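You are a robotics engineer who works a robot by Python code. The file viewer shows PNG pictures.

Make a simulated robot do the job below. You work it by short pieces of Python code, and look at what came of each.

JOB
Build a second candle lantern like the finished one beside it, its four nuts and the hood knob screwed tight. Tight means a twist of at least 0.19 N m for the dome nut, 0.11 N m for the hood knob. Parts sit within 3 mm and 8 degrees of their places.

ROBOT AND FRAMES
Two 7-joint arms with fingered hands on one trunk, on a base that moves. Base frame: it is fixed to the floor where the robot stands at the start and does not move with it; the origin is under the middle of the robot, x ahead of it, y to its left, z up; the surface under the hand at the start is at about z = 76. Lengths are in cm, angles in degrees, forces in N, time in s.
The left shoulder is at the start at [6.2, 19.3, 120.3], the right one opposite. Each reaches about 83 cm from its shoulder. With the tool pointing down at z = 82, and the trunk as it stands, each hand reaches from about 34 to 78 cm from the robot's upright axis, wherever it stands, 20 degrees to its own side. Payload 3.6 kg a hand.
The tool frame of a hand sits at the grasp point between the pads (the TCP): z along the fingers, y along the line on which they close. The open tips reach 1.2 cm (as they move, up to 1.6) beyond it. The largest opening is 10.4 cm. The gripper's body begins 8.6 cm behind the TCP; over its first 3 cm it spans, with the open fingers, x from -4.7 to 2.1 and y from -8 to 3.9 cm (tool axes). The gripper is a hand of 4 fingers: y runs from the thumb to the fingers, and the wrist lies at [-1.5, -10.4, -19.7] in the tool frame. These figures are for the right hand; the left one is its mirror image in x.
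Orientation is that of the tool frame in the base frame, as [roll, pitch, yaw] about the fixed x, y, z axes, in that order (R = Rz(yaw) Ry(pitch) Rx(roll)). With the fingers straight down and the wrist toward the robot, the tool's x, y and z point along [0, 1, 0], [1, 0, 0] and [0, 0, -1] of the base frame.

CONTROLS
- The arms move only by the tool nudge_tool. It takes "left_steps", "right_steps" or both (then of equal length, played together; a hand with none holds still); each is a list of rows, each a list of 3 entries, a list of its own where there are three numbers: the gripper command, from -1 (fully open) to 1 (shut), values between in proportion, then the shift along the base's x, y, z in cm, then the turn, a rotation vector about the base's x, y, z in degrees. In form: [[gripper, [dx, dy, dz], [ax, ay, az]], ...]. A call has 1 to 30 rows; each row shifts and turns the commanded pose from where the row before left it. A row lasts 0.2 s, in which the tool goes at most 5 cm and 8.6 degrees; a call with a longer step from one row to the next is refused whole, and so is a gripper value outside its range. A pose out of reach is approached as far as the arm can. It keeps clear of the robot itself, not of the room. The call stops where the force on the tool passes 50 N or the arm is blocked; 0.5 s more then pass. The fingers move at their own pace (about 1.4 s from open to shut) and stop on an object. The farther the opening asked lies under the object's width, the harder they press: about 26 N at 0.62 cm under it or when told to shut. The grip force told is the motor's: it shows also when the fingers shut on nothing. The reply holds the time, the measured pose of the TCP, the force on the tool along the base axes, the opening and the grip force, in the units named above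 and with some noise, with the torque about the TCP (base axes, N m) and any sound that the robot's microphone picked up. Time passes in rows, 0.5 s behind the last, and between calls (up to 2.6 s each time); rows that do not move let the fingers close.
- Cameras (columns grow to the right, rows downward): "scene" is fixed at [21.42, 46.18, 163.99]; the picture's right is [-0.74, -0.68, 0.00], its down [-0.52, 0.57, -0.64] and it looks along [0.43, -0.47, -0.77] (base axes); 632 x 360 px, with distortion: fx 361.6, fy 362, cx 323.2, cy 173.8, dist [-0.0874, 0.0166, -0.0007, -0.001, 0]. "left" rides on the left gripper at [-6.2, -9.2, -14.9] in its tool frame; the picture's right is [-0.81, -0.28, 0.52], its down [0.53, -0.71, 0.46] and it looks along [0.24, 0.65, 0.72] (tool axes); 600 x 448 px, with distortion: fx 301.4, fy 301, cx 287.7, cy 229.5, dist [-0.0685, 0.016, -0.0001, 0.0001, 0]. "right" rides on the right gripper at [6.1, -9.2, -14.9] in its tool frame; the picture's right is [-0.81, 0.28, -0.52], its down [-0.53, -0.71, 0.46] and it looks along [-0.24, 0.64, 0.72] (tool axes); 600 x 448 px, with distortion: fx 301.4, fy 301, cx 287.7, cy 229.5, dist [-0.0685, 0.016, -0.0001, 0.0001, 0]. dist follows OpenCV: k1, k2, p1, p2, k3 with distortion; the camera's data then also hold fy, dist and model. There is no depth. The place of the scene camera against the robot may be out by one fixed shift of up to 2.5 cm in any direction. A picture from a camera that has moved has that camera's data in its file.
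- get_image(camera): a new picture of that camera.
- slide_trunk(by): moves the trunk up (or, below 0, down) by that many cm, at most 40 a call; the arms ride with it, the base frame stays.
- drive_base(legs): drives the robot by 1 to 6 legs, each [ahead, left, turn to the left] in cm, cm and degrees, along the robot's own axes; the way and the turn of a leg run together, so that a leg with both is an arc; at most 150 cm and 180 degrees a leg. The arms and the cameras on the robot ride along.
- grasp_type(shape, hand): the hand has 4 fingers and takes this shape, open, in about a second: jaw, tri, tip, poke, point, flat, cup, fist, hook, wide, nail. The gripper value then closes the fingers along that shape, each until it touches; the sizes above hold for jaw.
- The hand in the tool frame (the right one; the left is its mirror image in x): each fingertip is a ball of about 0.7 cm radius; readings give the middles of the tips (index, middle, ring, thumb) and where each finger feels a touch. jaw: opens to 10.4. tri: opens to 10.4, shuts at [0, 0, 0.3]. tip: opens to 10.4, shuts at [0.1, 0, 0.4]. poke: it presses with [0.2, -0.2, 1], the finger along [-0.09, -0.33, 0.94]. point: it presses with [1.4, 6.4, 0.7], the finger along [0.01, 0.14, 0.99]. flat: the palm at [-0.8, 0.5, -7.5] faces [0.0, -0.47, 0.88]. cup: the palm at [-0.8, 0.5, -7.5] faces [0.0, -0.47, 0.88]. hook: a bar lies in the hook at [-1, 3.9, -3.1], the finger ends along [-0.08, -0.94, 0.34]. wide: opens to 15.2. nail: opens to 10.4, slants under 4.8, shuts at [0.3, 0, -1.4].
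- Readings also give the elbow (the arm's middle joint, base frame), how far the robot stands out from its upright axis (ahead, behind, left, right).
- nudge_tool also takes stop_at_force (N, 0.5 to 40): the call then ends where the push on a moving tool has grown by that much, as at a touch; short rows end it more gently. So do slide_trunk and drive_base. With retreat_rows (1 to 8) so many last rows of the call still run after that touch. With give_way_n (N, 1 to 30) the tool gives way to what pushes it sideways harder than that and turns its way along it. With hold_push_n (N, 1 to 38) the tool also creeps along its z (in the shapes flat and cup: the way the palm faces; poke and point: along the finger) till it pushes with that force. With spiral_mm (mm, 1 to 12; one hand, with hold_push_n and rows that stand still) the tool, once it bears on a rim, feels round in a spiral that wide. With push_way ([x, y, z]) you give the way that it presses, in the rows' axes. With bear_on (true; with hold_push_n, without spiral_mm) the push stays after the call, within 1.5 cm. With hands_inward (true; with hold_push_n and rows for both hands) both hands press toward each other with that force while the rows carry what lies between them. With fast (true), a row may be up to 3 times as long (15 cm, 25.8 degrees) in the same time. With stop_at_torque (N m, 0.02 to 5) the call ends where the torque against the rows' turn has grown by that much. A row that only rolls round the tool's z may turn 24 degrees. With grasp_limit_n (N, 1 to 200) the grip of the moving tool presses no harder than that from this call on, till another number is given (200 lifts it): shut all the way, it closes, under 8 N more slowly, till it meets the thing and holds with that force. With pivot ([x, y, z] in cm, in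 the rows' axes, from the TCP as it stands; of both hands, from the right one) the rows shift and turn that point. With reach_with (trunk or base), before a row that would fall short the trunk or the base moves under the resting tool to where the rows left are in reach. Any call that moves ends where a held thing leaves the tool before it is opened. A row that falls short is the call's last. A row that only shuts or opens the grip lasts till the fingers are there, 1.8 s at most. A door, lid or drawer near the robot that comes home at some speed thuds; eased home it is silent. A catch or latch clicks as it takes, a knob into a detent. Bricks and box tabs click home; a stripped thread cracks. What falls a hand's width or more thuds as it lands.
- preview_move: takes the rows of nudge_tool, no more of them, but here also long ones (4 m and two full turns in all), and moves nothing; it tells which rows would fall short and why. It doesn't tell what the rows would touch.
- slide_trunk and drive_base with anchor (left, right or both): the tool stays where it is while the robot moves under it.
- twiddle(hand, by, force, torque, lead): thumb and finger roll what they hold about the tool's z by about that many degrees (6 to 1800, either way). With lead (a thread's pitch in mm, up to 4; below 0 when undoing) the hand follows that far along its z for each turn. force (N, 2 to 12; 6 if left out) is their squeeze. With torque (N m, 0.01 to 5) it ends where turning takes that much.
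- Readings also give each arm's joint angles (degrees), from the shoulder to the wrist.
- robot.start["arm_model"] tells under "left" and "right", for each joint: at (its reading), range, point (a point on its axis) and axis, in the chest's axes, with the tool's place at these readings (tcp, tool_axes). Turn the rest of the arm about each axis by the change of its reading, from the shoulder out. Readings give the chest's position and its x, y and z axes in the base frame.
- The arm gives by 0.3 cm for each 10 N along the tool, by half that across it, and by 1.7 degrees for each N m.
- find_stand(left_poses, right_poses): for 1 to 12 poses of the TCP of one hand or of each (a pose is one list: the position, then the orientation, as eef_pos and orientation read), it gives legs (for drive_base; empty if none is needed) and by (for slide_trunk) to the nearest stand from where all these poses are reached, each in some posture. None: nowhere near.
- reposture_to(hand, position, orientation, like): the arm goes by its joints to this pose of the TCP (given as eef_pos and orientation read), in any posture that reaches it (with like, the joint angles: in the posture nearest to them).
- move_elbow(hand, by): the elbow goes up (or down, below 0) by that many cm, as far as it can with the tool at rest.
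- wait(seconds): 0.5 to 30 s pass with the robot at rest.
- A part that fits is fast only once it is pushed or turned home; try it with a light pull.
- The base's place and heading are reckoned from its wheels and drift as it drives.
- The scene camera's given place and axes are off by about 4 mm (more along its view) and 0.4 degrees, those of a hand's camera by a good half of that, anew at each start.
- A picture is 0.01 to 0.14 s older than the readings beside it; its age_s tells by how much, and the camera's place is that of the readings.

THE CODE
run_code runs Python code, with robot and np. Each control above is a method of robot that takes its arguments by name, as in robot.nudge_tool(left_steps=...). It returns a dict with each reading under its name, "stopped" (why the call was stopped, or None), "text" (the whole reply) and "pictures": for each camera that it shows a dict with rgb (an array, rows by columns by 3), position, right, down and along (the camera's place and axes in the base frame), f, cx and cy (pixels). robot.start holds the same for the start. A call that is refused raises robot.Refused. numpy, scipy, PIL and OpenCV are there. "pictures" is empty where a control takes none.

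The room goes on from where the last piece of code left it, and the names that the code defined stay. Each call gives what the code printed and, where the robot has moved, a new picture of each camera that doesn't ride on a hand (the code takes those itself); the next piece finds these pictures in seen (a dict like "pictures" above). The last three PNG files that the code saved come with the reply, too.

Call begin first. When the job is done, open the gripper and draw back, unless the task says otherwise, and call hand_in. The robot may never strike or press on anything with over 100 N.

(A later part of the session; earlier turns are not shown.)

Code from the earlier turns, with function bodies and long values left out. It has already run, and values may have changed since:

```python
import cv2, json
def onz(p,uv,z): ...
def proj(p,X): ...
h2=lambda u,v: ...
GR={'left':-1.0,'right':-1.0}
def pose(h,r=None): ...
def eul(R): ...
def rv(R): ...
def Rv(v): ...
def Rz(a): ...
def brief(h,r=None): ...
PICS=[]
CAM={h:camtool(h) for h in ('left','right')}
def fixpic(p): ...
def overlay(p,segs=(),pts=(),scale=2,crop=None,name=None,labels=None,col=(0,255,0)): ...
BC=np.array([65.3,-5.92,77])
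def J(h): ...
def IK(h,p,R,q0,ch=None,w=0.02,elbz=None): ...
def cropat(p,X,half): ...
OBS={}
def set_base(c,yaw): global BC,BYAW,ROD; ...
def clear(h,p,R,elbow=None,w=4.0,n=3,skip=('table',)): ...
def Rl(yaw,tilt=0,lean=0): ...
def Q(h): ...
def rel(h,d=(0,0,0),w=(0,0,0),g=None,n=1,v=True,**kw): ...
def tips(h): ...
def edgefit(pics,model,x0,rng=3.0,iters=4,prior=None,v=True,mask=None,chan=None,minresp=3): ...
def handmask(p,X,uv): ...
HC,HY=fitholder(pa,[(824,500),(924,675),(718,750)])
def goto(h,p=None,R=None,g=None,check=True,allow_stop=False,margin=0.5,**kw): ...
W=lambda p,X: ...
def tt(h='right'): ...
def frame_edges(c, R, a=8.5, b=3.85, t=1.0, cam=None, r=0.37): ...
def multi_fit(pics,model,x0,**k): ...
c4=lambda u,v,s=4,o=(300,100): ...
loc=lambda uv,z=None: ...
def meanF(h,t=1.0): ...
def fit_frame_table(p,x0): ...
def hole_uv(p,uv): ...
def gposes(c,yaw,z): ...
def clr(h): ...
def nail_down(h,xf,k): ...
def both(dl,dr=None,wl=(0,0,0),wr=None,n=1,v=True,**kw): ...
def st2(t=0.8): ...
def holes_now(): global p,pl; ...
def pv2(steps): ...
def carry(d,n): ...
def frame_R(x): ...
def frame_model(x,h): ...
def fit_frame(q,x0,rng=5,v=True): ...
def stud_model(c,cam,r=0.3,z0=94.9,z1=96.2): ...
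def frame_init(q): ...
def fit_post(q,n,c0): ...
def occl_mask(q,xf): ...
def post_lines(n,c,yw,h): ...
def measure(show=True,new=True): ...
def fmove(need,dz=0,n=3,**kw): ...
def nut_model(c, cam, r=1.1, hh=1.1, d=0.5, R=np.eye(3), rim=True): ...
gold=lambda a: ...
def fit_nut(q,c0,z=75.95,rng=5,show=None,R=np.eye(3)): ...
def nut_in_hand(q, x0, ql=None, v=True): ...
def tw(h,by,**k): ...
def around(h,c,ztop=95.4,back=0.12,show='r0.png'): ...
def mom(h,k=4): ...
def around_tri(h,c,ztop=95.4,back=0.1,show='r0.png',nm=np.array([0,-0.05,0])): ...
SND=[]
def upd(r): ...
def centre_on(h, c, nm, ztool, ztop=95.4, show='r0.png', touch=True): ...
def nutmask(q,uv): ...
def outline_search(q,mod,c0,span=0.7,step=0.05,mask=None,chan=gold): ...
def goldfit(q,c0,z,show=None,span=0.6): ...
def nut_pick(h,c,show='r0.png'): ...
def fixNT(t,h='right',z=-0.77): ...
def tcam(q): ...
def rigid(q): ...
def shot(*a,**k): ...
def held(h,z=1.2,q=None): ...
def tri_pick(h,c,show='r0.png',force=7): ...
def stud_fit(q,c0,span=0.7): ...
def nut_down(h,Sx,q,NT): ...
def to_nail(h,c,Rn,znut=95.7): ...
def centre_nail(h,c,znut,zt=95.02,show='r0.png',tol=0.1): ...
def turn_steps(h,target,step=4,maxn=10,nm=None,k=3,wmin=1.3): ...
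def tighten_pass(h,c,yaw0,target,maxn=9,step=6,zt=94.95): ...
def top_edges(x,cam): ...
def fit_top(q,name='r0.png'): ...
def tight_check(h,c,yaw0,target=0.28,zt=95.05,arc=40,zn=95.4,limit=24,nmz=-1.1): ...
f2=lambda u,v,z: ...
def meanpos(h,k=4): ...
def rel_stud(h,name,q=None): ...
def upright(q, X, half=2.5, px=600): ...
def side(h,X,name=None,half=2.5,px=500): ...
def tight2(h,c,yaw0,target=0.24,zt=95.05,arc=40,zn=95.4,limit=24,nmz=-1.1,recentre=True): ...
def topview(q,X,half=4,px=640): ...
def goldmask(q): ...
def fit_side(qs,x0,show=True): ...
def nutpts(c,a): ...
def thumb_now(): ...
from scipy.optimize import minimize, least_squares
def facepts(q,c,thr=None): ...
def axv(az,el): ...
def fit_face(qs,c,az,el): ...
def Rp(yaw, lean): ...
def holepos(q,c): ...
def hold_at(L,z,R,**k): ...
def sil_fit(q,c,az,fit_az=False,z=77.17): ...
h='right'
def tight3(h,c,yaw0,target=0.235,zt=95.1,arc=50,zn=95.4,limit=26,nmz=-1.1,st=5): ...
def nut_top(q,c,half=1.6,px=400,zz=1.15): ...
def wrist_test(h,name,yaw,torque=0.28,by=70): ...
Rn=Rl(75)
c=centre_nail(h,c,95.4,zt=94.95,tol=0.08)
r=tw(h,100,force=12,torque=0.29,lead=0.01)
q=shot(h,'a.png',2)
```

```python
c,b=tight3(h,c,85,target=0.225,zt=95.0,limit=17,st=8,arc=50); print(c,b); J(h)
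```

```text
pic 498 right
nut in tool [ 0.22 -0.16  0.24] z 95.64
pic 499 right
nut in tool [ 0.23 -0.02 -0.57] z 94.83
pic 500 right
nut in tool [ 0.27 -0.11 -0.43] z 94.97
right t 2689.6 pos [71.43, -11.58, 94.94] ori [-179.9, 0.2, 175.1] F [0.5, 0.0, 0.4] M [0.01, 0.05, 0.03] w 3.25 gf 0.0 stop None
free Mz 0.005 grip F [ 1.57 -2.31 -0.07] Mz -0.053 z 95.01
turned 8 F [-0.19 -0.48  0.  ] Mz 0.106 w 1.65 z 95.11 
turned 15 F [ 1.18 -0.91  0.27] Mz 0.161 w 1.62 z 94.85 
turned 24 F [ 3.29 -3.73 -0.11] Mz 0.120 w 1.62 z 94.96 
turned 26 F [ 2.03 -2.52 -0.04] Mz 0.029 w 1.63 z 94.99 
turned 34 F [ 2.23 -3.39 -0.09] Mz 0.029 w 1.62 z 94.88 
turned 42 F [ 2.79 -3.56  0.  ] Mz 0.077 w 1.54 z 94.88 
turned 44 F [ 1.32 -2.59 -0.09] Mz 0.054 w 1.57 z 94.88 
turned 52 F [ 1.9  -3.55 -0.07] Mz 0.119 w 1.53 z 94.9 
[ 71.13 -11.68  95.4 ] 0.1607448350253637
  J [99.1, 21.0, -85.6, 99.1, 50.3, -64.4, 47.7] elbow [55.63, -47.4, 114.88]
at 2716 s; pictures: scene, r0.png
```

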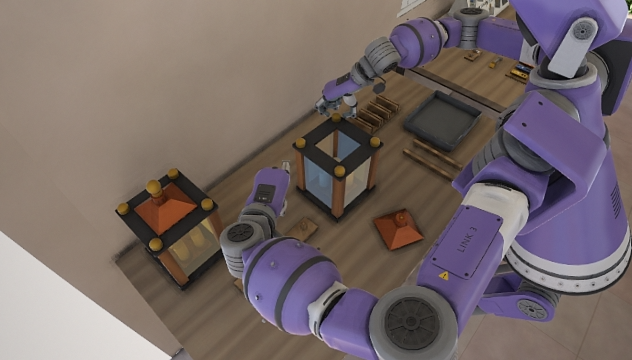

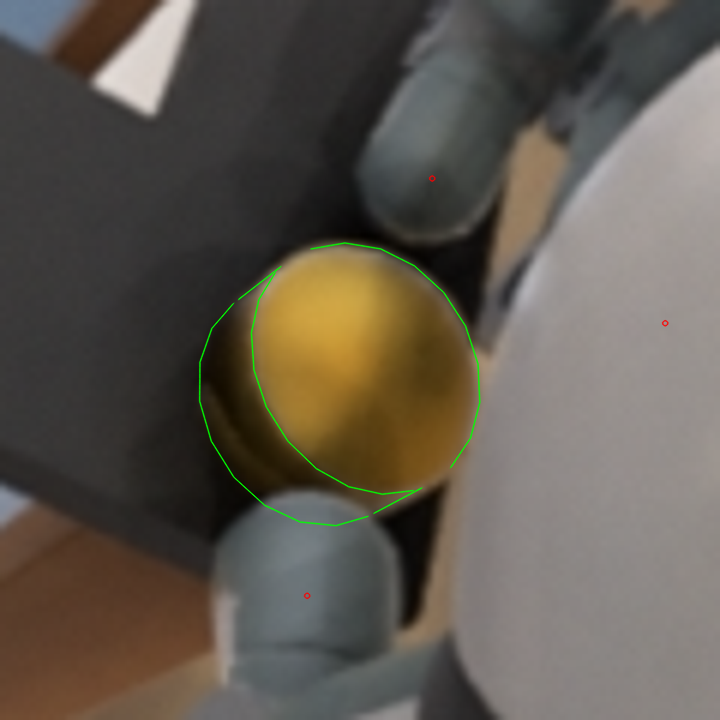

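```python
rel(h,(0,0,5),n=3,v=False)
goto(h,(60,-22,104),Rl(40),step=3)
goto('left',(58,19,104),Rl(-45,10),step=3)
qh=PICS[481] if 'tR' in PICS[481] else rigid(fixpic(PICS[481]))
for uv in [(100,401),(262,521),(103,686)]: print('corner',onz(qh,h2(*uv),76.6))
print('stud',onz(qh,h2(88,474),82.7))
def P6(p,R): return [float(v) for v in list(p)+list(eul(R))]
for nm,kw in [('R hood',dict(right_poses=[P6((42.6,-6.2,82),Rl(25)),P6((42.6,-6.2,104),Rl(25)),P6((64.5,-4.8,104),Rl(50)),P6((64.5,-4.8,100),Rl(50))])),
              ('L hood+knob',dict(left_poses=[P6((42.6,-6.2,82),Rl(-50)),P6((42.6,-6.2,104),Rl(-50)),P6((64.5,-4.8,104),Rl(-25)),P6((73.5,13.7,78.5),Rl(-10)),P6((64.5,-4.8,108),Rl(-25))]))]:
    r=robot.find_stand(**kw); print(nm,r['text'][:300])
```

```text
right t 2719.4 pos [59.96, -22.02, 104.19] ori [-179.9, 0.4, 129.9] F [0.5, 0.3, 0.6] M [-0.01, -0.02, -0.01] w 3.43 gf 0.1 stop None
left t 2721.2 pos [58.09, 19.22, 103.95] ori [170.2, -0.2, 44.7] F [0.1, -0.3, -0.9] M [0.01, 0.01, -0.01] w 3.36 gf 0.0 stop None
corner [40.06  1.08 76.6 ]
corner [49.42 -3.77 76.6 ]
corner [ 44.79 -13.03  76.6 ]
stud [42.39 -5.88 82.7 ]
R hood legs: [[-7.5, 0.0, 0.0]]
by: 0.0
L hood+knob legs: [[0.0, -15.0, 0.0], [0.0, 0.0, -15.0]]
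by: -30.0
at 2721 s; pictures: scene
```

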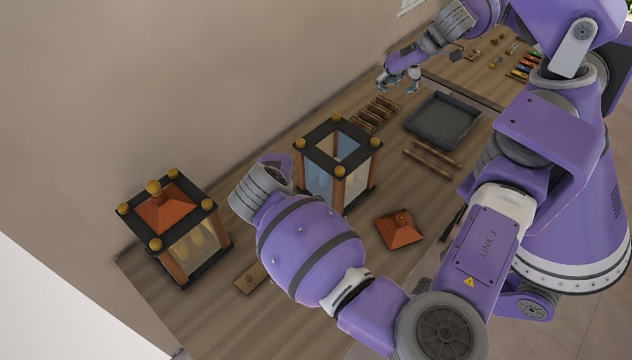

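```python
r=upd(robot.drive_base(legs=[[-10,0,0]])); print(r['robot x, y, heading'],r['stopped']); brief('right'); brief('left')
upd(robot.grasp_type(shape='tri',hand='right')); GR['right']=-1; rel('right',g=0.0,n=1,v=False)
p0,R0=pose('right')
for yaw in (25,35,45,55):
    R=Rl(yaw); p=np.array([42.5,-6,82.])
    t=robot.preview_move(right_steps=[[0,(p-p0+[0,0,8]).tolist(),rv(R@R0.T).tolist()],[0,[0,0,-8],[0,0,0]],[0,[0,0,24],[0,0,0]],[0,[22,1.2,0],[0,0,26]],[0,[0,0,-5.5],[0,0,0]]])['text'].split('\n')[0]
    q_,e1,e2,el=IK('right',p,R,Q('right'),w=0.005); print(yaw,t[:200],np.round(q_))
```

```text
[10.12, -20.21, 0.9] None
right t 2722.9 pos [49.96, -21.98, 104.06] ori [-179.7, 0.3, 130.0] F [-0.3, -0.5, -0.4] M [0.01, -0.03, 0.0] w 3.43 gf 0.1 stop None
left t 2722.9 pos [47.65, 19.16, 104.06] ori [170.1, -0.2, 45.0] F [0.1, 0.1, -0.1] M [-0.01, 0.0, 0.02] w 3.36 gf 0.1 stop None
25 every row is in reach [  77.    7. -100.  112.   14.  -87.   84.]
35 every row is in reach [  78.   10. -100.  113.   16.  -80.   75.]
45 every row is in reach [ 78.  12. -99. 113.  19. -72.  65.]
55 every row is in reach [ 80.  15. -98. 113.  24. -64.  54.]
at 2726 s; pictures: scene
```

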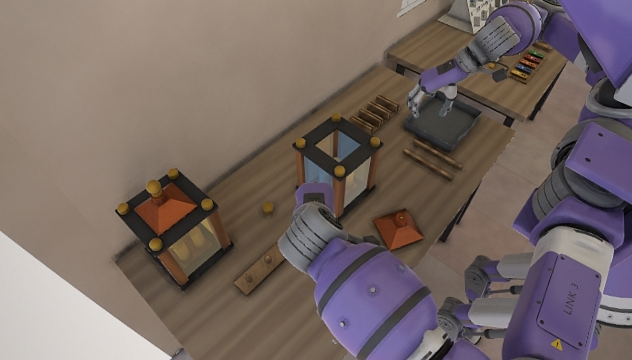

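```python
goto(h,(46,-12,92),Rl(45),step=3)
qa=shot(h,'a.png',2)
goto(h,(44,-9.5,87.5),Rl(45,0),step=2)
qb=shot(h,'b.png',2)
```

```text
right t 2727.9 pos [45.93, -12.06, 92.02] ori [179.8, -0.1, 135.1] F [-0.5, 0.6, -0.1] M [0.01, -0.02, -0.03] w 5.15 gf 0.1 stop None
pic 501 right
right t 2729.9 pos [44.02, -9.5, 87.65] ori [-179.5, -0.1, 135.1] F [1.1, 0.3, -0.6] M [-0.01, 0.0, 0.02] w 5.15 gf 0.0 stop None
pic 502 right
at 2730 s; pictures: scene, a.png, b.png
```

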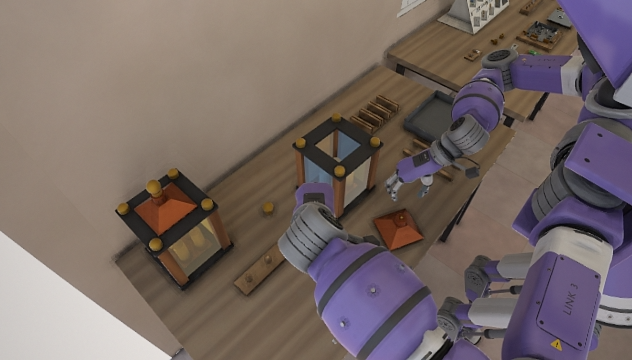

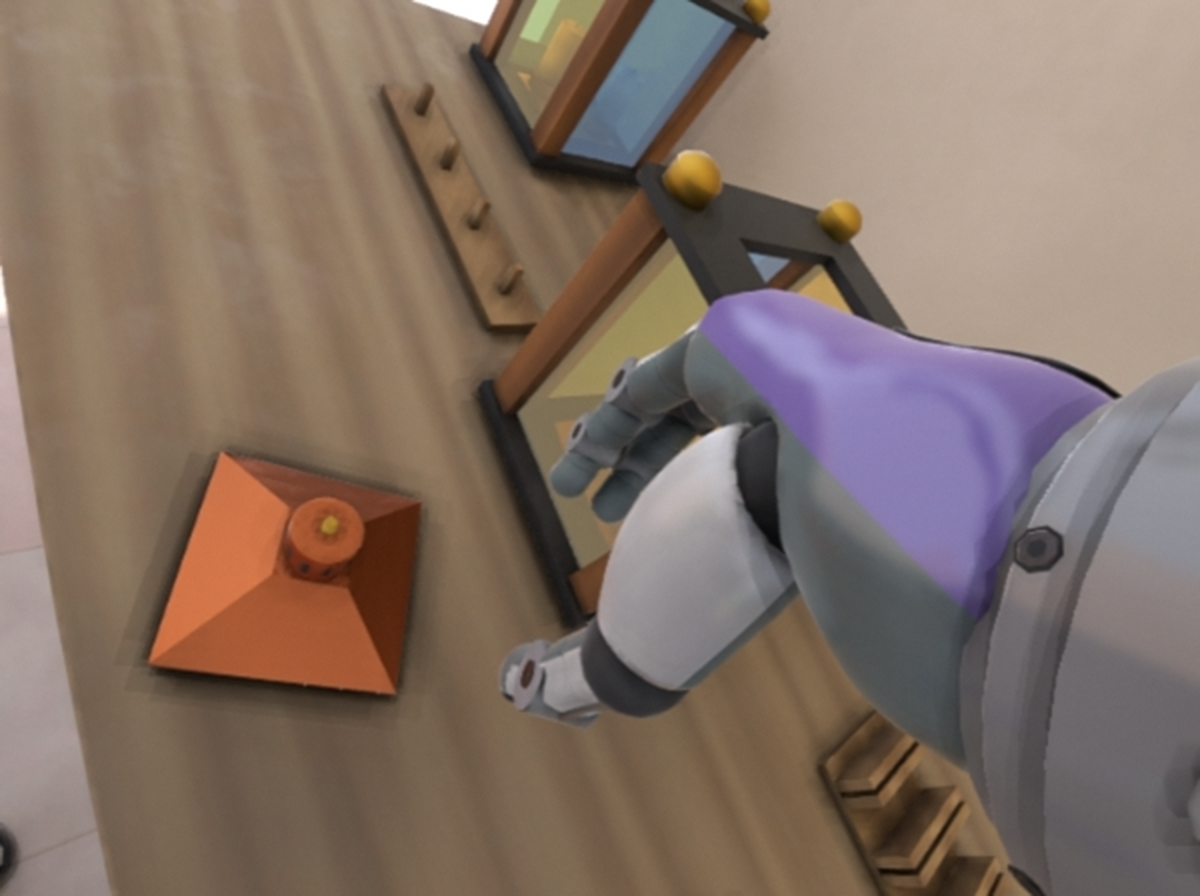

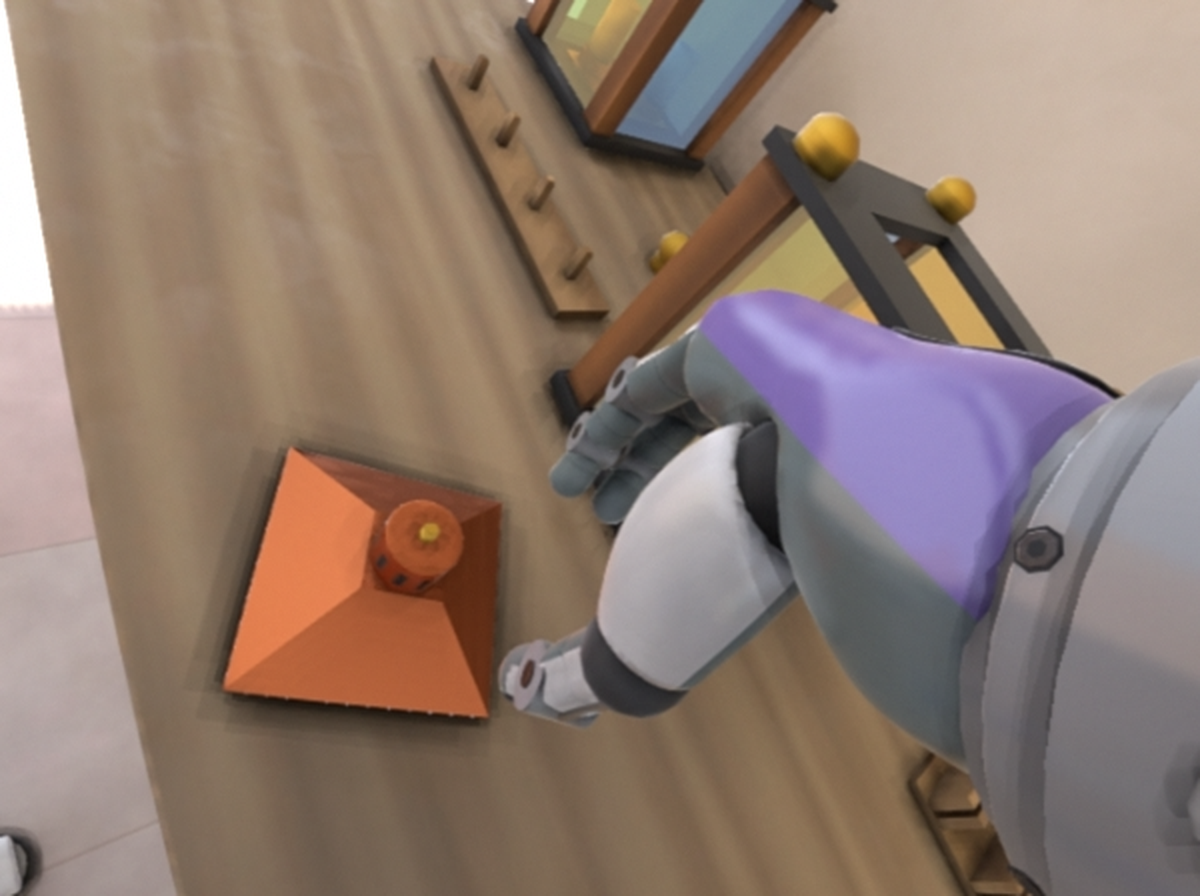

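```python
obs={0:(qa,dict(b=[(221,452),(420,503),(396,694),(149,663)],t=[(291,507),None,(349,587),(277,570)],s=(329,524),c=(326,531))),
     1:(qb,dict(b=[(291,448),(501,503),(487,717),(223,690)],t=[(377,511),None,(441,602),(363,586)],s=(429,532),c=(424,538)))}
sg=[(-1,1),(1,1),(1,-1),(-1,-1)]
def res(x):
    cx,cy,yw,hb,z0,ht,z1,z2,z3=x; out=[]
    for q,o in obs.values():
        for (i,j),b_,t_ in zip(sg,o['b'],o['t']):
            out+=list(proj(q,[np.array([cx,cy,z0])+Rz(yw)@[i*hb,j*hb,0]])[0]-h2(*b_))
            if t_: out+=list(proj(q,[np.array([cx,cy,z1])+Rz(yw)@[i*ht,j*ht,0]])[0]-h2(*t_))
        out+=list(proj(q,[[cx,cy,z3]])[0]-h2(*o['s']))+list(proj(q,[[cx,cy,z2]])[0]-h2(*o['c']))
    out.append((z0-76.7)*2)
    return np.array(out)
r=least_squares(res,[42.5,-6,-27,5.2,76.6,1.5,80,82,82.7]); XH=r.x; print(np.round(XH,2),np.sqrt(np.mean(r.fun**2)))
print('chimney r',np.linalg.norm(onz(qb,h2(464,538),XH[7])-onz(qb,h2(385,540),XH[7]))/2)
p0,R0=pose('left')
for p,yaw,tilt in [((45,8,86),-60,35),((46,8,88),-50,30),((46,9,90),-50,20)]:
    R=Rl(yaw,tilt); p=np.array(p,float)
    t=robot.preview_move(left_steps=[[0.36,(p-p0).tolist(),rv(R@R0.T).tolist()]])['text'].split('\n')[0]
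    c_,A=CAM['left']; cp=p+R@c_; v=A@(R.T@(np.array([42.5,-6,79])-cp)); print(p,yaw,tilt,t[:100],np.round(cp),np.round(v[:2]/v[2]*301+[288,229]),clear('left',p,R,n=1))
```

```text
[ 42.42  -6.   -26.19   5.2   76.75   1.54  80.15  82.    82.66] 0.6314072665255662
chimney r 1.5308092612984843
[45.  8. 86.] -60 35 left hand would fall short: row 1 (row 1: joint 3, 5 at its end (1 is at the shoulder); short by 5.0 [32. 19. 93.] [422. 234.] [('index-hood', 7.5)]
[46.  8. 88.] -50 30 left hand would fall short: row 1 (row 1: joint 3, 5 at its end (1 is at the shoulder); short by 2.0 [31. 16. 96.] [463. 236.] [('index-lantern', 8.0)]
[46.  9. 90.] -50 20 every row is in reach [ 33.  16. 101.] [456. 223.] [('knuck-lantern', 7.7)]
at 2730 s; pictures: scene
```

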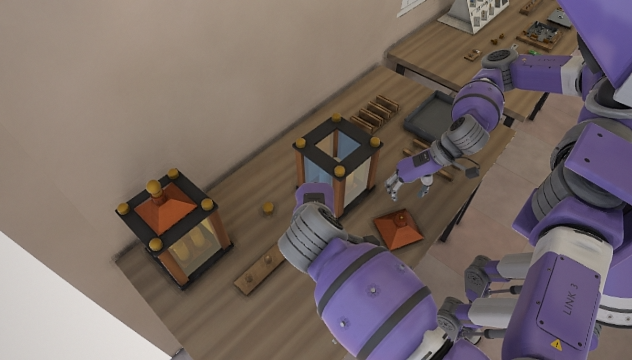

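```python
def hood_edges(c,yw,z0,cam=None,top=True):
    c=np.array([c[0],c[1],z0]); B=[c+Rz(yw)@[i*5.2,j*5.2,0] for i,j in sg]; T=[c+Rz(yw)@[i*1.54,j*1.54,3.4] for i,j in sg]
    L=[np.linspace(B[k],B[(k+1)%4],24)[1:-1] for k in range(4)]+[np.linspace(B[k],T[k],14)[1:-2] for k in range(4)]
    if top:
        th=np.linspace(0,2*np.pi,40); L.append(c+np.c_[1.5*np.cos(th),1.5*np.sin(th),5.25+0*th])
    return L
OBS.pop('hood',None)
rel(h,g=0.1,n=1,v=False)
HC=np.array([XH[0],XH[1],81.1]); R=Rl(45)
goto(h,np.r_[HC[:2],85],R,step=1.2)
q=shot(h); overlay(q,hood_edges(HC,XH[2],76.75),scale=4,crop=cropat(q,HC-[0,0,2],110),name='m.png')
```

```text
right t 2732.9 pos [42.47, -5.8, 84.83] ori [179.9, 0.5, 135.2] F [-0.6, -0.4, 0.5] M [-0.03, 0.03, 0.02] w 4.68 gf 0.1 stop None
pic 503 right
at 2733 s; pictures: scene, m.png
```

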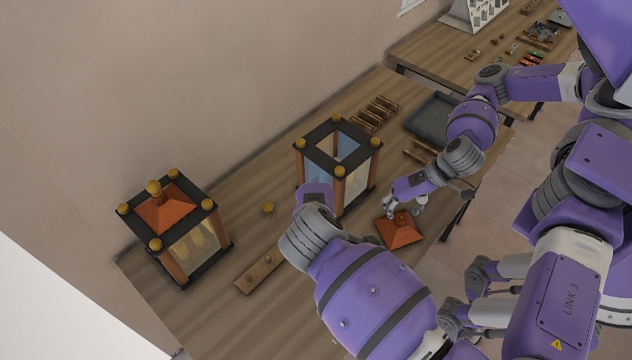

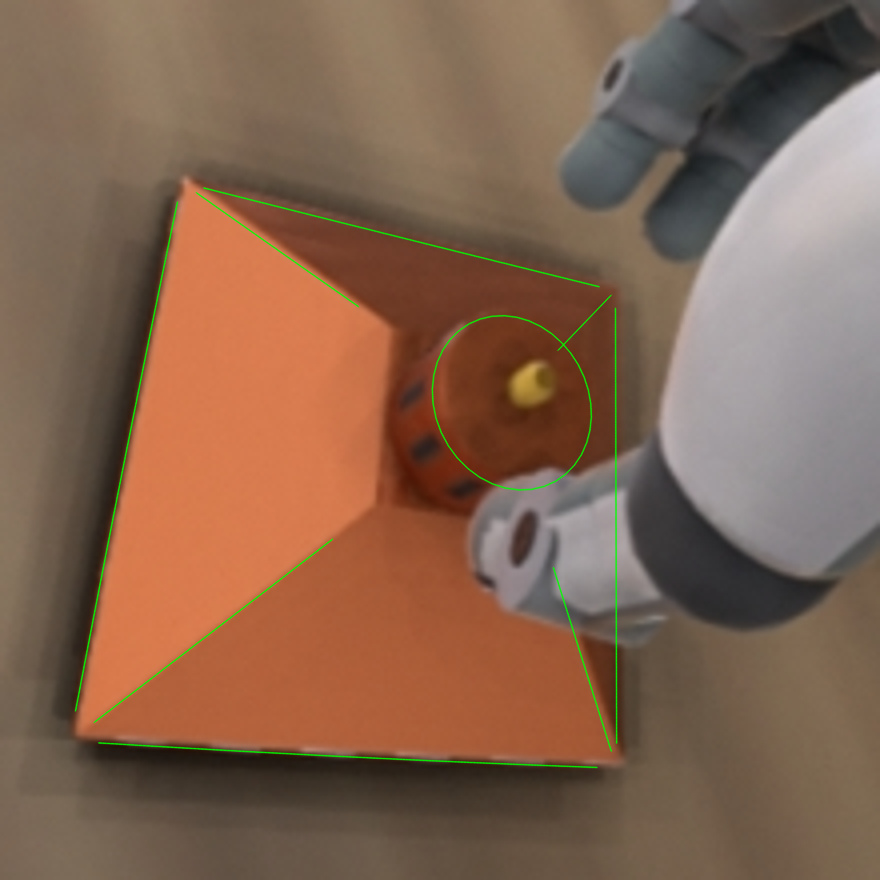

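```python
def hood_model(x):
    L=hood_edges(x[:2],x[2],x[3],top=False); th=np.linspace(0,2*np.pi,40)
    return L+[np.array([x[0],x[1],x[4]])+np.c_[x[5]*np.cos(th),x[5]*np.sin(th),0*th]]
xh=edgefit([qa,qb,q],hood_model,[XH[0],XH[1],XH[2],76.75,82.2,1.5],rng=3,iters=5,prior=[.5,.5,3,.3,.4,.2],mask=handmask)
overlay(q,hood_model(xh),scale=4,crop=cropat(q,HC-[0,0,2],110),name='m.png')
def hood_fit(q,x,v=True): return edgefit([q],lambda y:hood_model([y[0],y[1],y[2],xh[3],xh[4],xh[5]]),x[:3],rng=3,iters=4,prior=[.5,.5,3],mask=handmask,v=v)
y=hood_fit(q,xh); print('chimney in tool',q['tR'].T@(np.r_[y[:2],81.2]-q['tp']))
```

```text
fit [ 42.366  -6.006 -26.226  76.966  82.284   1.49 ] n [151, 157, 88] med res 0.25
fit [ 42.419  -5.99  -26.3  ] n [88] med res 0.26
chimney in tool [ 0.03 -0.14  3.6 ]
at 2733 s; pictures: m.png
```

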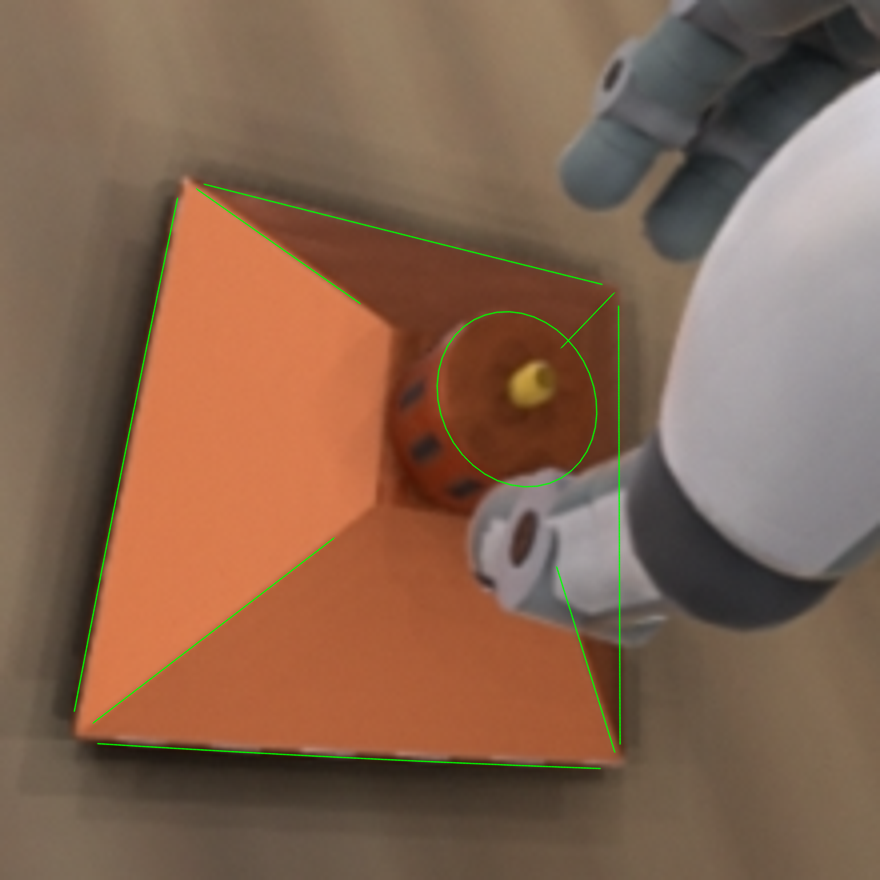

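```python
F0_=meanF(h) if 'meanF' in globals() else None; print('F0',F0_)
nm=np.array([0.0,0.03,0])
t=q['tR'].T@(np.r_[y[:2],81.2]-q['tp']); d=q['tR']@((t-nm)*[1,1,0]); d[2]=82.4-q['tp'][2]
r=rel(h,d,n=5,stop_at_force=3.5); assert not r['stopped']
q=shot(h); y=hood_fit(q,y); t=q['tR'].T@(np.r_[y[:2],81.2]-q['tp']); print(t)
d=q['tR']@((t-nm)*[1,1,0]); d[2]=81.7-q['tp'][2]
r=rel(h,d,n=4,stop_at_force=3.5)
q=shot(h); y=hood_fit(q,y); t=q['tR'].T@(np.r_[y[:2],81.2]-q['tp']); print(t)
rel(h,g=1,n=6,grasp_limit_n=9); tips(h)
q1=shot(h); y=hood_fit(q1,y)
rel(h,(0,0,1.2),n=4); tips(h); print('F',meanF(h))
q2=shot(h,'a.png',2)
```

```text
meanF [0.08, -0.12, -0.08] M [-0.02, 0.02, 0.0] w 4.68 gf 0.1
F0 [ 0.08 -0.12 -0.08]
right t 2735.8 pos [42.28, -6.09, 82.44] ori [179.9, 0.5, 135.2] F [-0.9, -0.3, -0.1] M [-0.01, 0.01, -0.02] w 4.68 gf 0.1 stop None
pic 504 right
fit [ 42.437  -6.031 -26.145] n [82] med res 0.27
[0.   0.11 1.25]
right t 2737.5 pos [42.34, -6.09, 81.76] ori [180.0, 0.3, 135.2] F [-0.3, 0.8, -0.2] M [0.01, 0.03, 0.0] w 4.68 gf 0.0 stop None
pic 505 right
fit [ 42.372  -6.015 -26.065] n [70] med res 0.17
[0.03 0.05 0.57]
right t 2740.5 pos [42.35, -6.1, 81.74] ori [179.9, 0.4, 135.3] F [-0.9, -0.9, -0.1] M [0.0, 0.0, -0.02] w 2.35 gf 8.1 stop None
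  tips [[0.94, 1.67, 0.36], [-0.92, 1.83, 0.27], [-2.53, -0.49, -6.52], [0.02, -2.13, 0.3]] touch [[0.72, 1.29, 0.43], [-0.58, 1.27, 0.25], None, [-0.03, -1.61, 0.32]] sound []
pic 506 right
fit [ 42.345  -6.083 -25.534] n [71] med res 0.13
right t 2742.1 pos [42.33, -6.03, 82.81] ori [179.9, 0.3, 135.2] F [-0.8, 0.3, -1.0] M [-0.01, 0.01, 0.0] w 2.36 gf 9.1 stop None
  tips [[0.94, 1.67, 0.36], [-0.92, 1.83, 0.27], [-2.49, -0.37, -6.47], [0.05, -1.98, 0.31]] touch [[0.65, 1.31, 0.5], [-0.59, 1.31, 0.28], None, [0.01, -1.6, 0.33]] sound []
meanF [0.11, 0.02, -1.47] M [0.01, 0.02, -0.01] w 2.34 gf 9.0
F [ 0.11  0.02 -1.47]
pic 507 right
at 2744 s; pictures: scene, a.png
```

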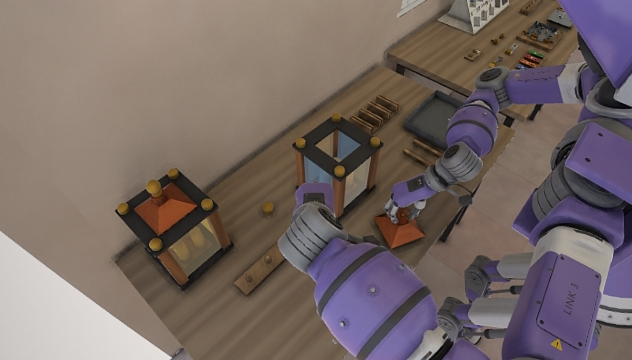

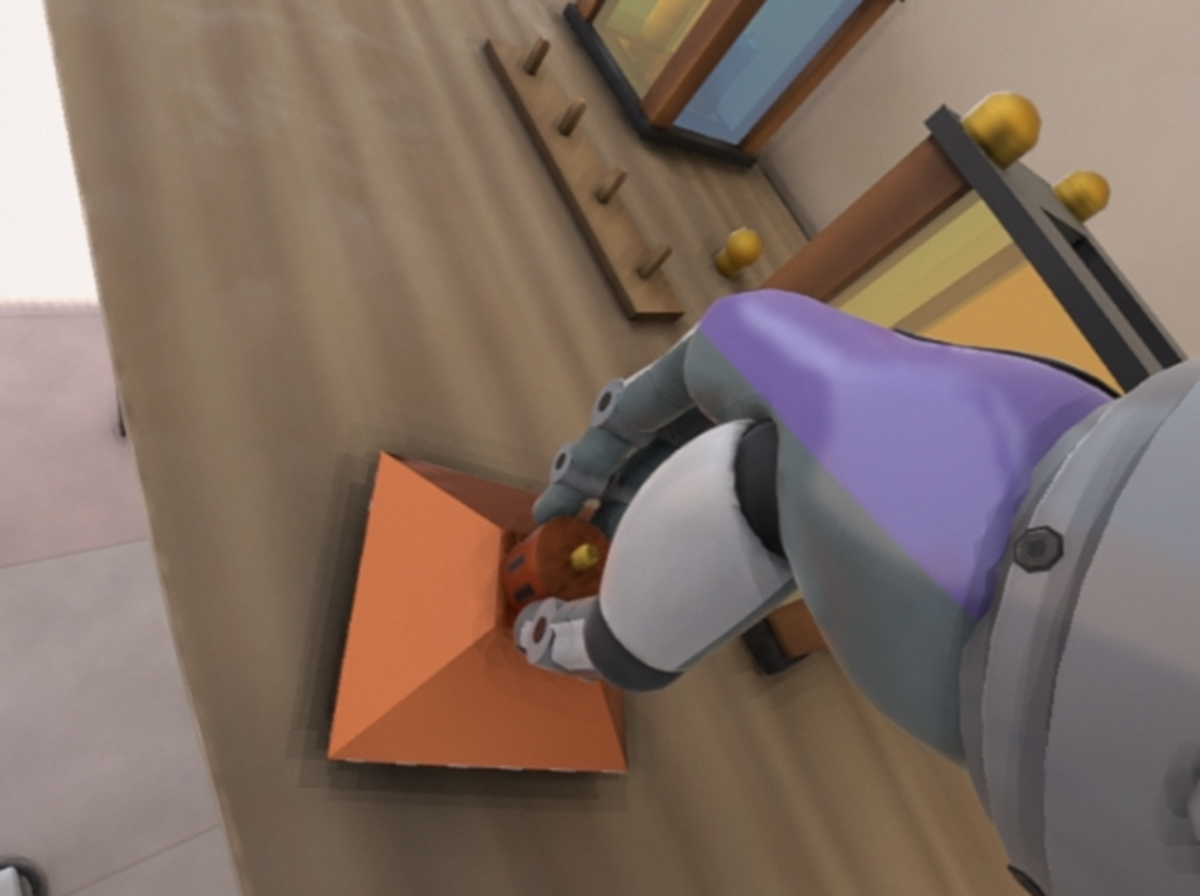

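```python
def hood6(x):   # x: base centre (3), rotvec tilt x,y (deg), yaw
    Rm=Rv(np.array([x[3],x[4],0]))@Rz(x[5]); L=hood_edges((0,0),0,0,top=False); th=np.linspace(0,2*np.pi,40)
    L=L+[np.c_[1.49*np.cos(th),1.49*np.sin(th),5.32+0*th]]
    return [np.array(x[:3])+l@Rm.T for l in L]
def hood_in(q,x0,name=None,prior=(.5,.5,.3,3,3,3)):
    x=edgefit([q],hood6,x0,rng=4,iters=5,prior=list(prior),mask=handmask,v=False)
    if name: overlay(q,hood6(x),scale=4,crop=cropat(q,x[:3]+[0,0,2],120),name=name)
    t=q['tR'].T@(x[:3]-q['tp']); print('hood',np.round(x,2),'in tool',np.round(t,2),'rel yaw %.1f'%(x[5]-(eul(q['tR'])[2]-90))); return x,t
x0=np.r_[y[:2],76.97+q2['tp'][2]-q1['tp'][2],0,0,y[2]]
xq,HT=hood_in(q2,x0)
def hood_guess(q): return np.r_[W(q,HT),xq[3:5],HY+eul(q['tR'])[2]-90]
HY=xq[5]-(eul(q2['tR'])[2]-90)
robot.wait(seconds=4); q=shot(h); hood_in(q,hood_guess(q)); 
goto(h,(42.4,-6,87),None,step=1.0); q=shot(h); xq,HT=hood_in(q,hood_guess(q),'m.png'); tips(h)
```

```text
hood [ 42.29  -6.05  78.07  -0.42   0.83 -25.79] in tool [ 0.04 -0.06  4.74] rel yaw -70.9
pic 508 right
hood [ 42.29  -6.06  78.07  -0.4    0.84 -25.8 ] in tool [ 0.04 -0.06  4.74] rel yaw -71.0
right t 2750.1 pos [42.36, -5.9, 87.25] ori [179.9, 0.4, 135.2] F [0.9, 0.5, -0.5] M [0.02, 0.01, -0.04] w 2.34 gf 9.4 stop None
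pic 509 right
hood [ 42.44  -5.93  82.47  -0.65  -1.35 -27.66] in tool [-0.02  0.01  4.78] rel yaw -72.9
  tips [[0.89, 1.79, 0.44], [-0.92, 1.83, 0.27], [-2.49, -0.37, -6.47], [0.1, -2.0, 0.24]] touch [[0.73, 1.23, 0.48], [-0.64, 1.35, 0.25], None, [0.16, -1.53, 0.35]] sound []
at 2751 s; pictures: scene, m.png
```

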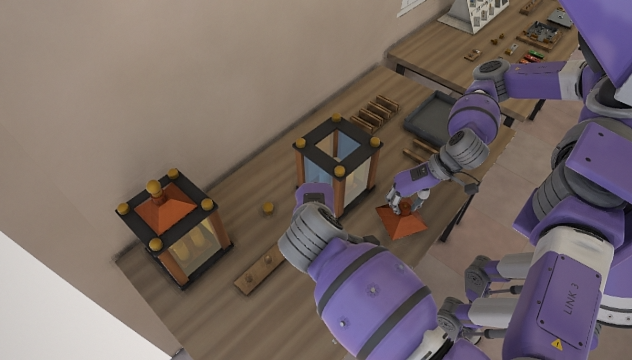

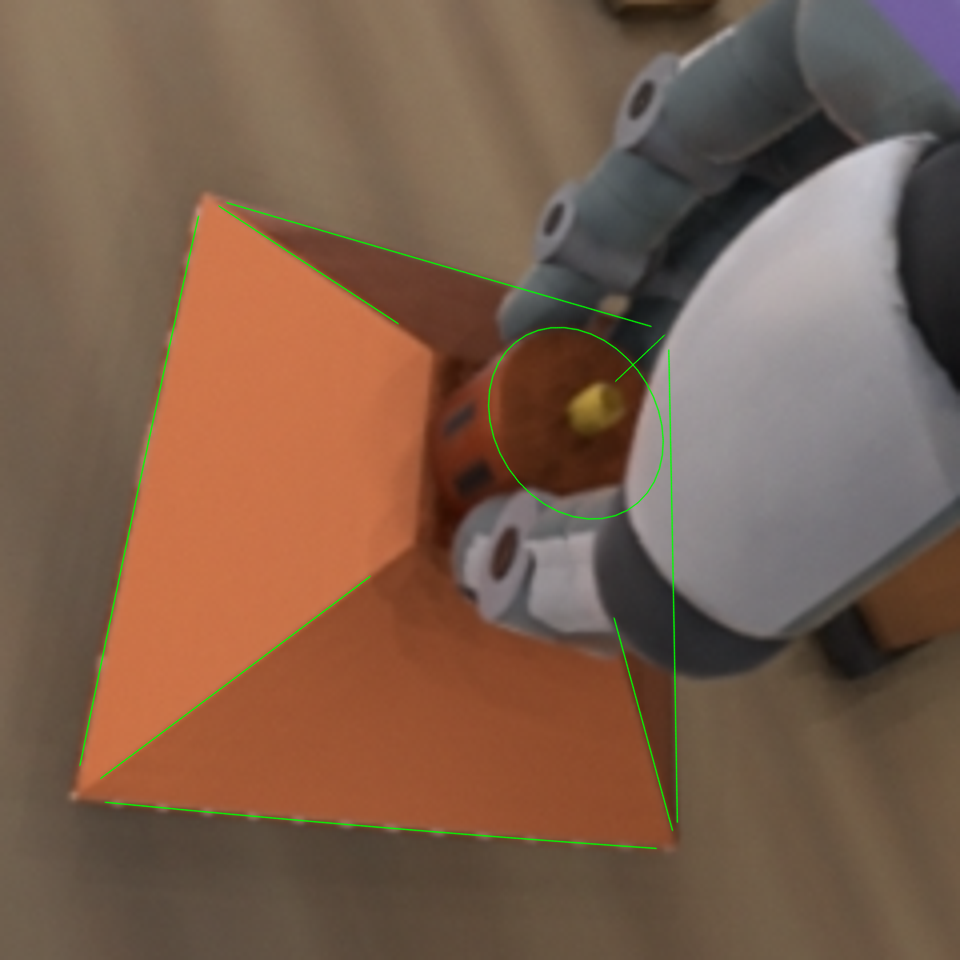

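```python
HY=xq[5]-(eul(q['tR'])[2]-90)
goto(h,(45,-6,96),None,step=1.2); q=shot(h); xq,HT=hood_in(q,hood_guess(q)); HY=xq[5]-(eul(q['tR'])[2]-90)
assert HT[2]<5.0
goto(h,(46,-6,105.5),Rl(58),step=1.2,astep=2); q=shot(h); xq,HT=hood_in(q,hood_guess(q)); HY=xq[5]-(eul(q['tR'])[2]-90); tips(h)
assert HT[2]<5.05
goto(h,(64.4,-4.8,105.5),Rl(-0.85-HY),step=1.2,astep=2); tips(h); J(h)
q=shot(h,'a.png',2); xq,HT=hood_in(q,hood_guess(q),'m.png'); HY=xq[5]-(eul(q['tR'])[2]-90)
```

```text
right t 2753.0 pos [44.89, -5.96, 96.11] ori [179.9, 0.4, 135.2] F [-0.4, -0.7, -1.4] M [-0.02, 0.0, 0.0] w 2.35 gf 8.8 stop None
pic 510 right
hood [ 44.98  -5.93  91.22  -0.03   1.39 -25.9 ] in tool [0.02 0.   4.88] rel yaw -71.1
right t 2756.8 pos [46.1, -6.1, 105.41] ori [179.8, -0.4, 147.9] F [0.4, 0.2, -1.6] M [0.03, 0.01, 0.02] w 2.35 gf 9.3 stop None
pic 511 right
hood [ 46.18  -6.09 100.66   0.55  -0.94 -12.93] in tool [-0.08  0.02  4.79] rel yaw -70.8
  tips [[0.89, 1.79, 0.44], [-1.0, 1.81, 0.4], [-2.49, -0.37, -6.47], [0.02, -1.99, 0.29]] touch [[0.57, 1.28, 0.43], [-0.67, 1.33, 0.39], None, [-0.1, -1.54, 0.29]] sound []
right t 2761.6 pos [64.39, -4.74, 105.22] ori [-180.0, 0.6, 159.6] F [0.0, -0.3, -1.1] M [0.03, 0.02, 0.01] w 2.35 gf 9.0 stop None
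  tips [[0.89, 1.79, 0.44], [-1.0, 1.81, 0.4], [-2.49, -0.37, -6.47], [0.02, -1.99, 0.29]] touch [[0.59, 1.27, 0.37], [-0.71, 1.33, 0.45], None, [-0.11, -1.52, 0.25]] sound []
  J [105.1, 4.9, -70.5, 71.2, 79.1, -68.0, -6.3] elbow [46.92, -38.63, 118.51]
pic 512 right
hood [ 64.43  -4.77 100.53   0.     0.1   -0.77] in tool [ 0.01 -0.06  4.78] rel yaw -70.4
at 2762 s; pictures: scene, a.png, m.png
```

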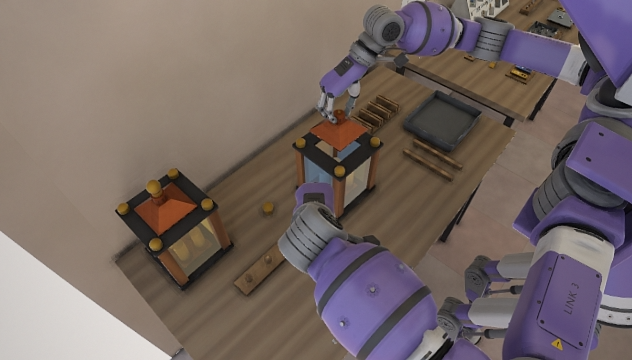

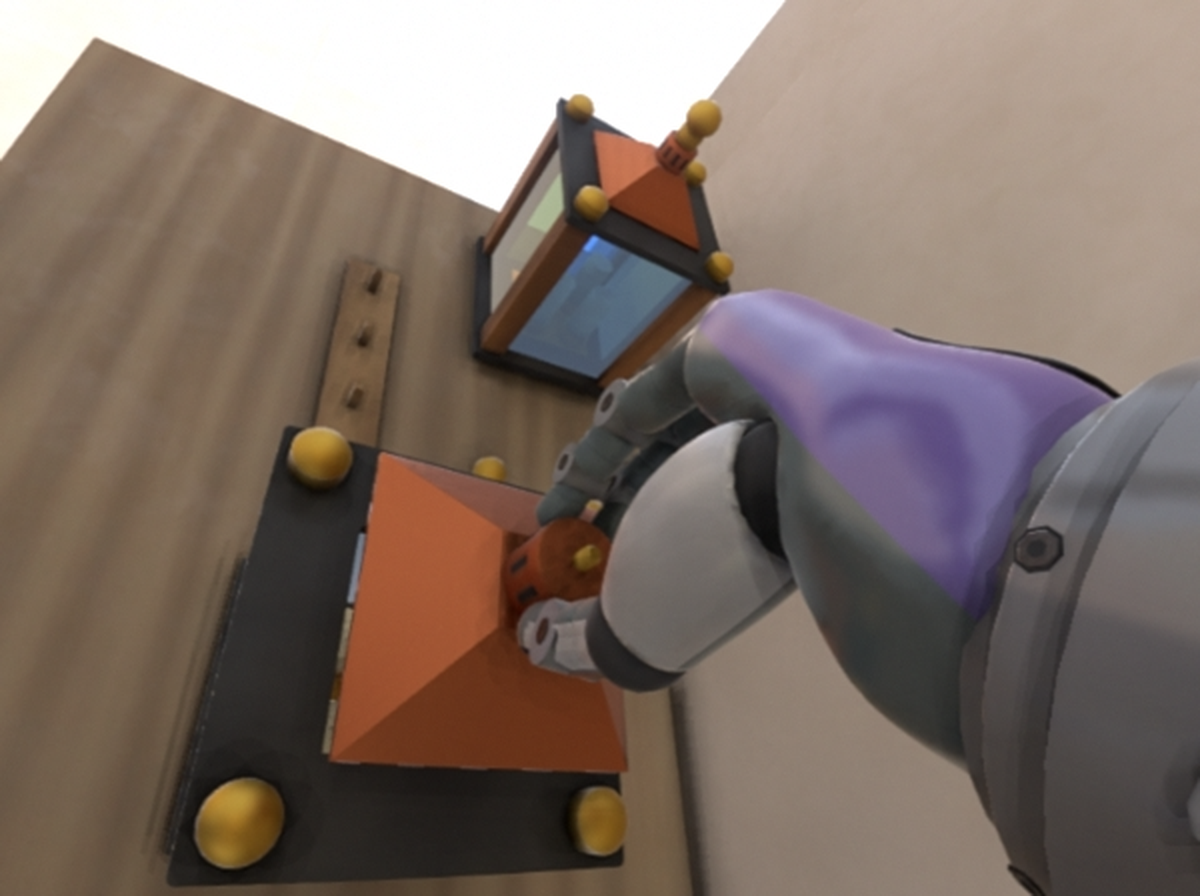

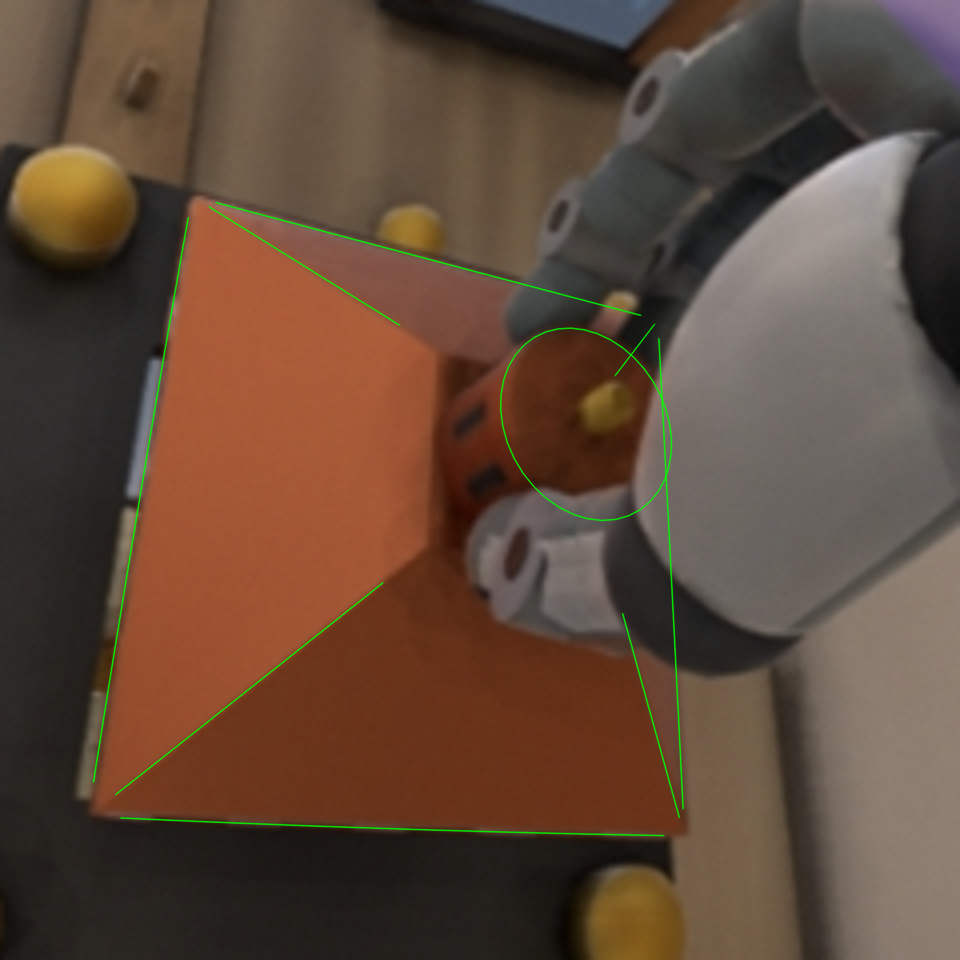

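```python
def frame_fit(q,xq,name=None):
    H=cv2.convexHull(proj(q,np.vstack(hood6(xq))).astype(np.float32))
    def mk(p,X,uv): return handmask(p,X,uv)&np.array([cv2.pointPolygonTest(H,(float(u),float(v)),True)<-5 for u,v in uv])
    x=np.r_[BC[:2],BYAW]
    for rg in (7,4,2): x=edgefit([q],lambda x:top_edges(x,q['position']),x,rng=rg,iters=4,prior=[1,1,3],mask=mk,v=(rg==2),minresp=6)
    if name: overlay(q,top_edges(x,q['position'])+hood6(xq)[:4],name=name)
    return x
xfr=frame_fit(q,xq,'m.png'); set_base(xfr[:2],xfr[2])
p0,R0=pose('left')
for p,yaw,tilt in [((64,13,100),-55,45),((64,13,100.5),-50,40),((64,13,101),-50,30)]:
    R=Rl(yaw,tilt); p=np.array(p,float)
    t=robot.preview_move(left_steps=[[0.36,(p-p0).tolist(),rv(R@R0.T).tolist()]])['text'].split('\n')[0]
    c_,A=CAM['left']; cp=p+R@c_; v=A@(R.T@(np.array([64.5,-4.8,97])-cp)); print(p,yaw,tilt,t[:100],np.round(cp),np.round(v[:2]/v[2]*301+[288,229]),clear('left',p,R,n=1))
    if 'every row' in t: break
goto('left',p,R,step=2.5,margin=1.0)
ql=shot('left','a.png',2)
```

```text
fit [64.5   -4.81  -0.799] n [51] med res 0.08
[ 64.  13. 100.] -55 45 every row is in reach [ 49.  23. 104.] [410. 209.] [('index-lantern', 10.7)]
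left t 2765.3 pos [64.03, 12.96, 99.74] ori [135.0, -0.1, 35.0] F [0.1, 0.1, -0.6] M [0.01, -0.01, -0.03] w 3.36 gf 0.0 stop None
pic 513 left
at 2766 s; pictures: scene, m.png, a.png
```

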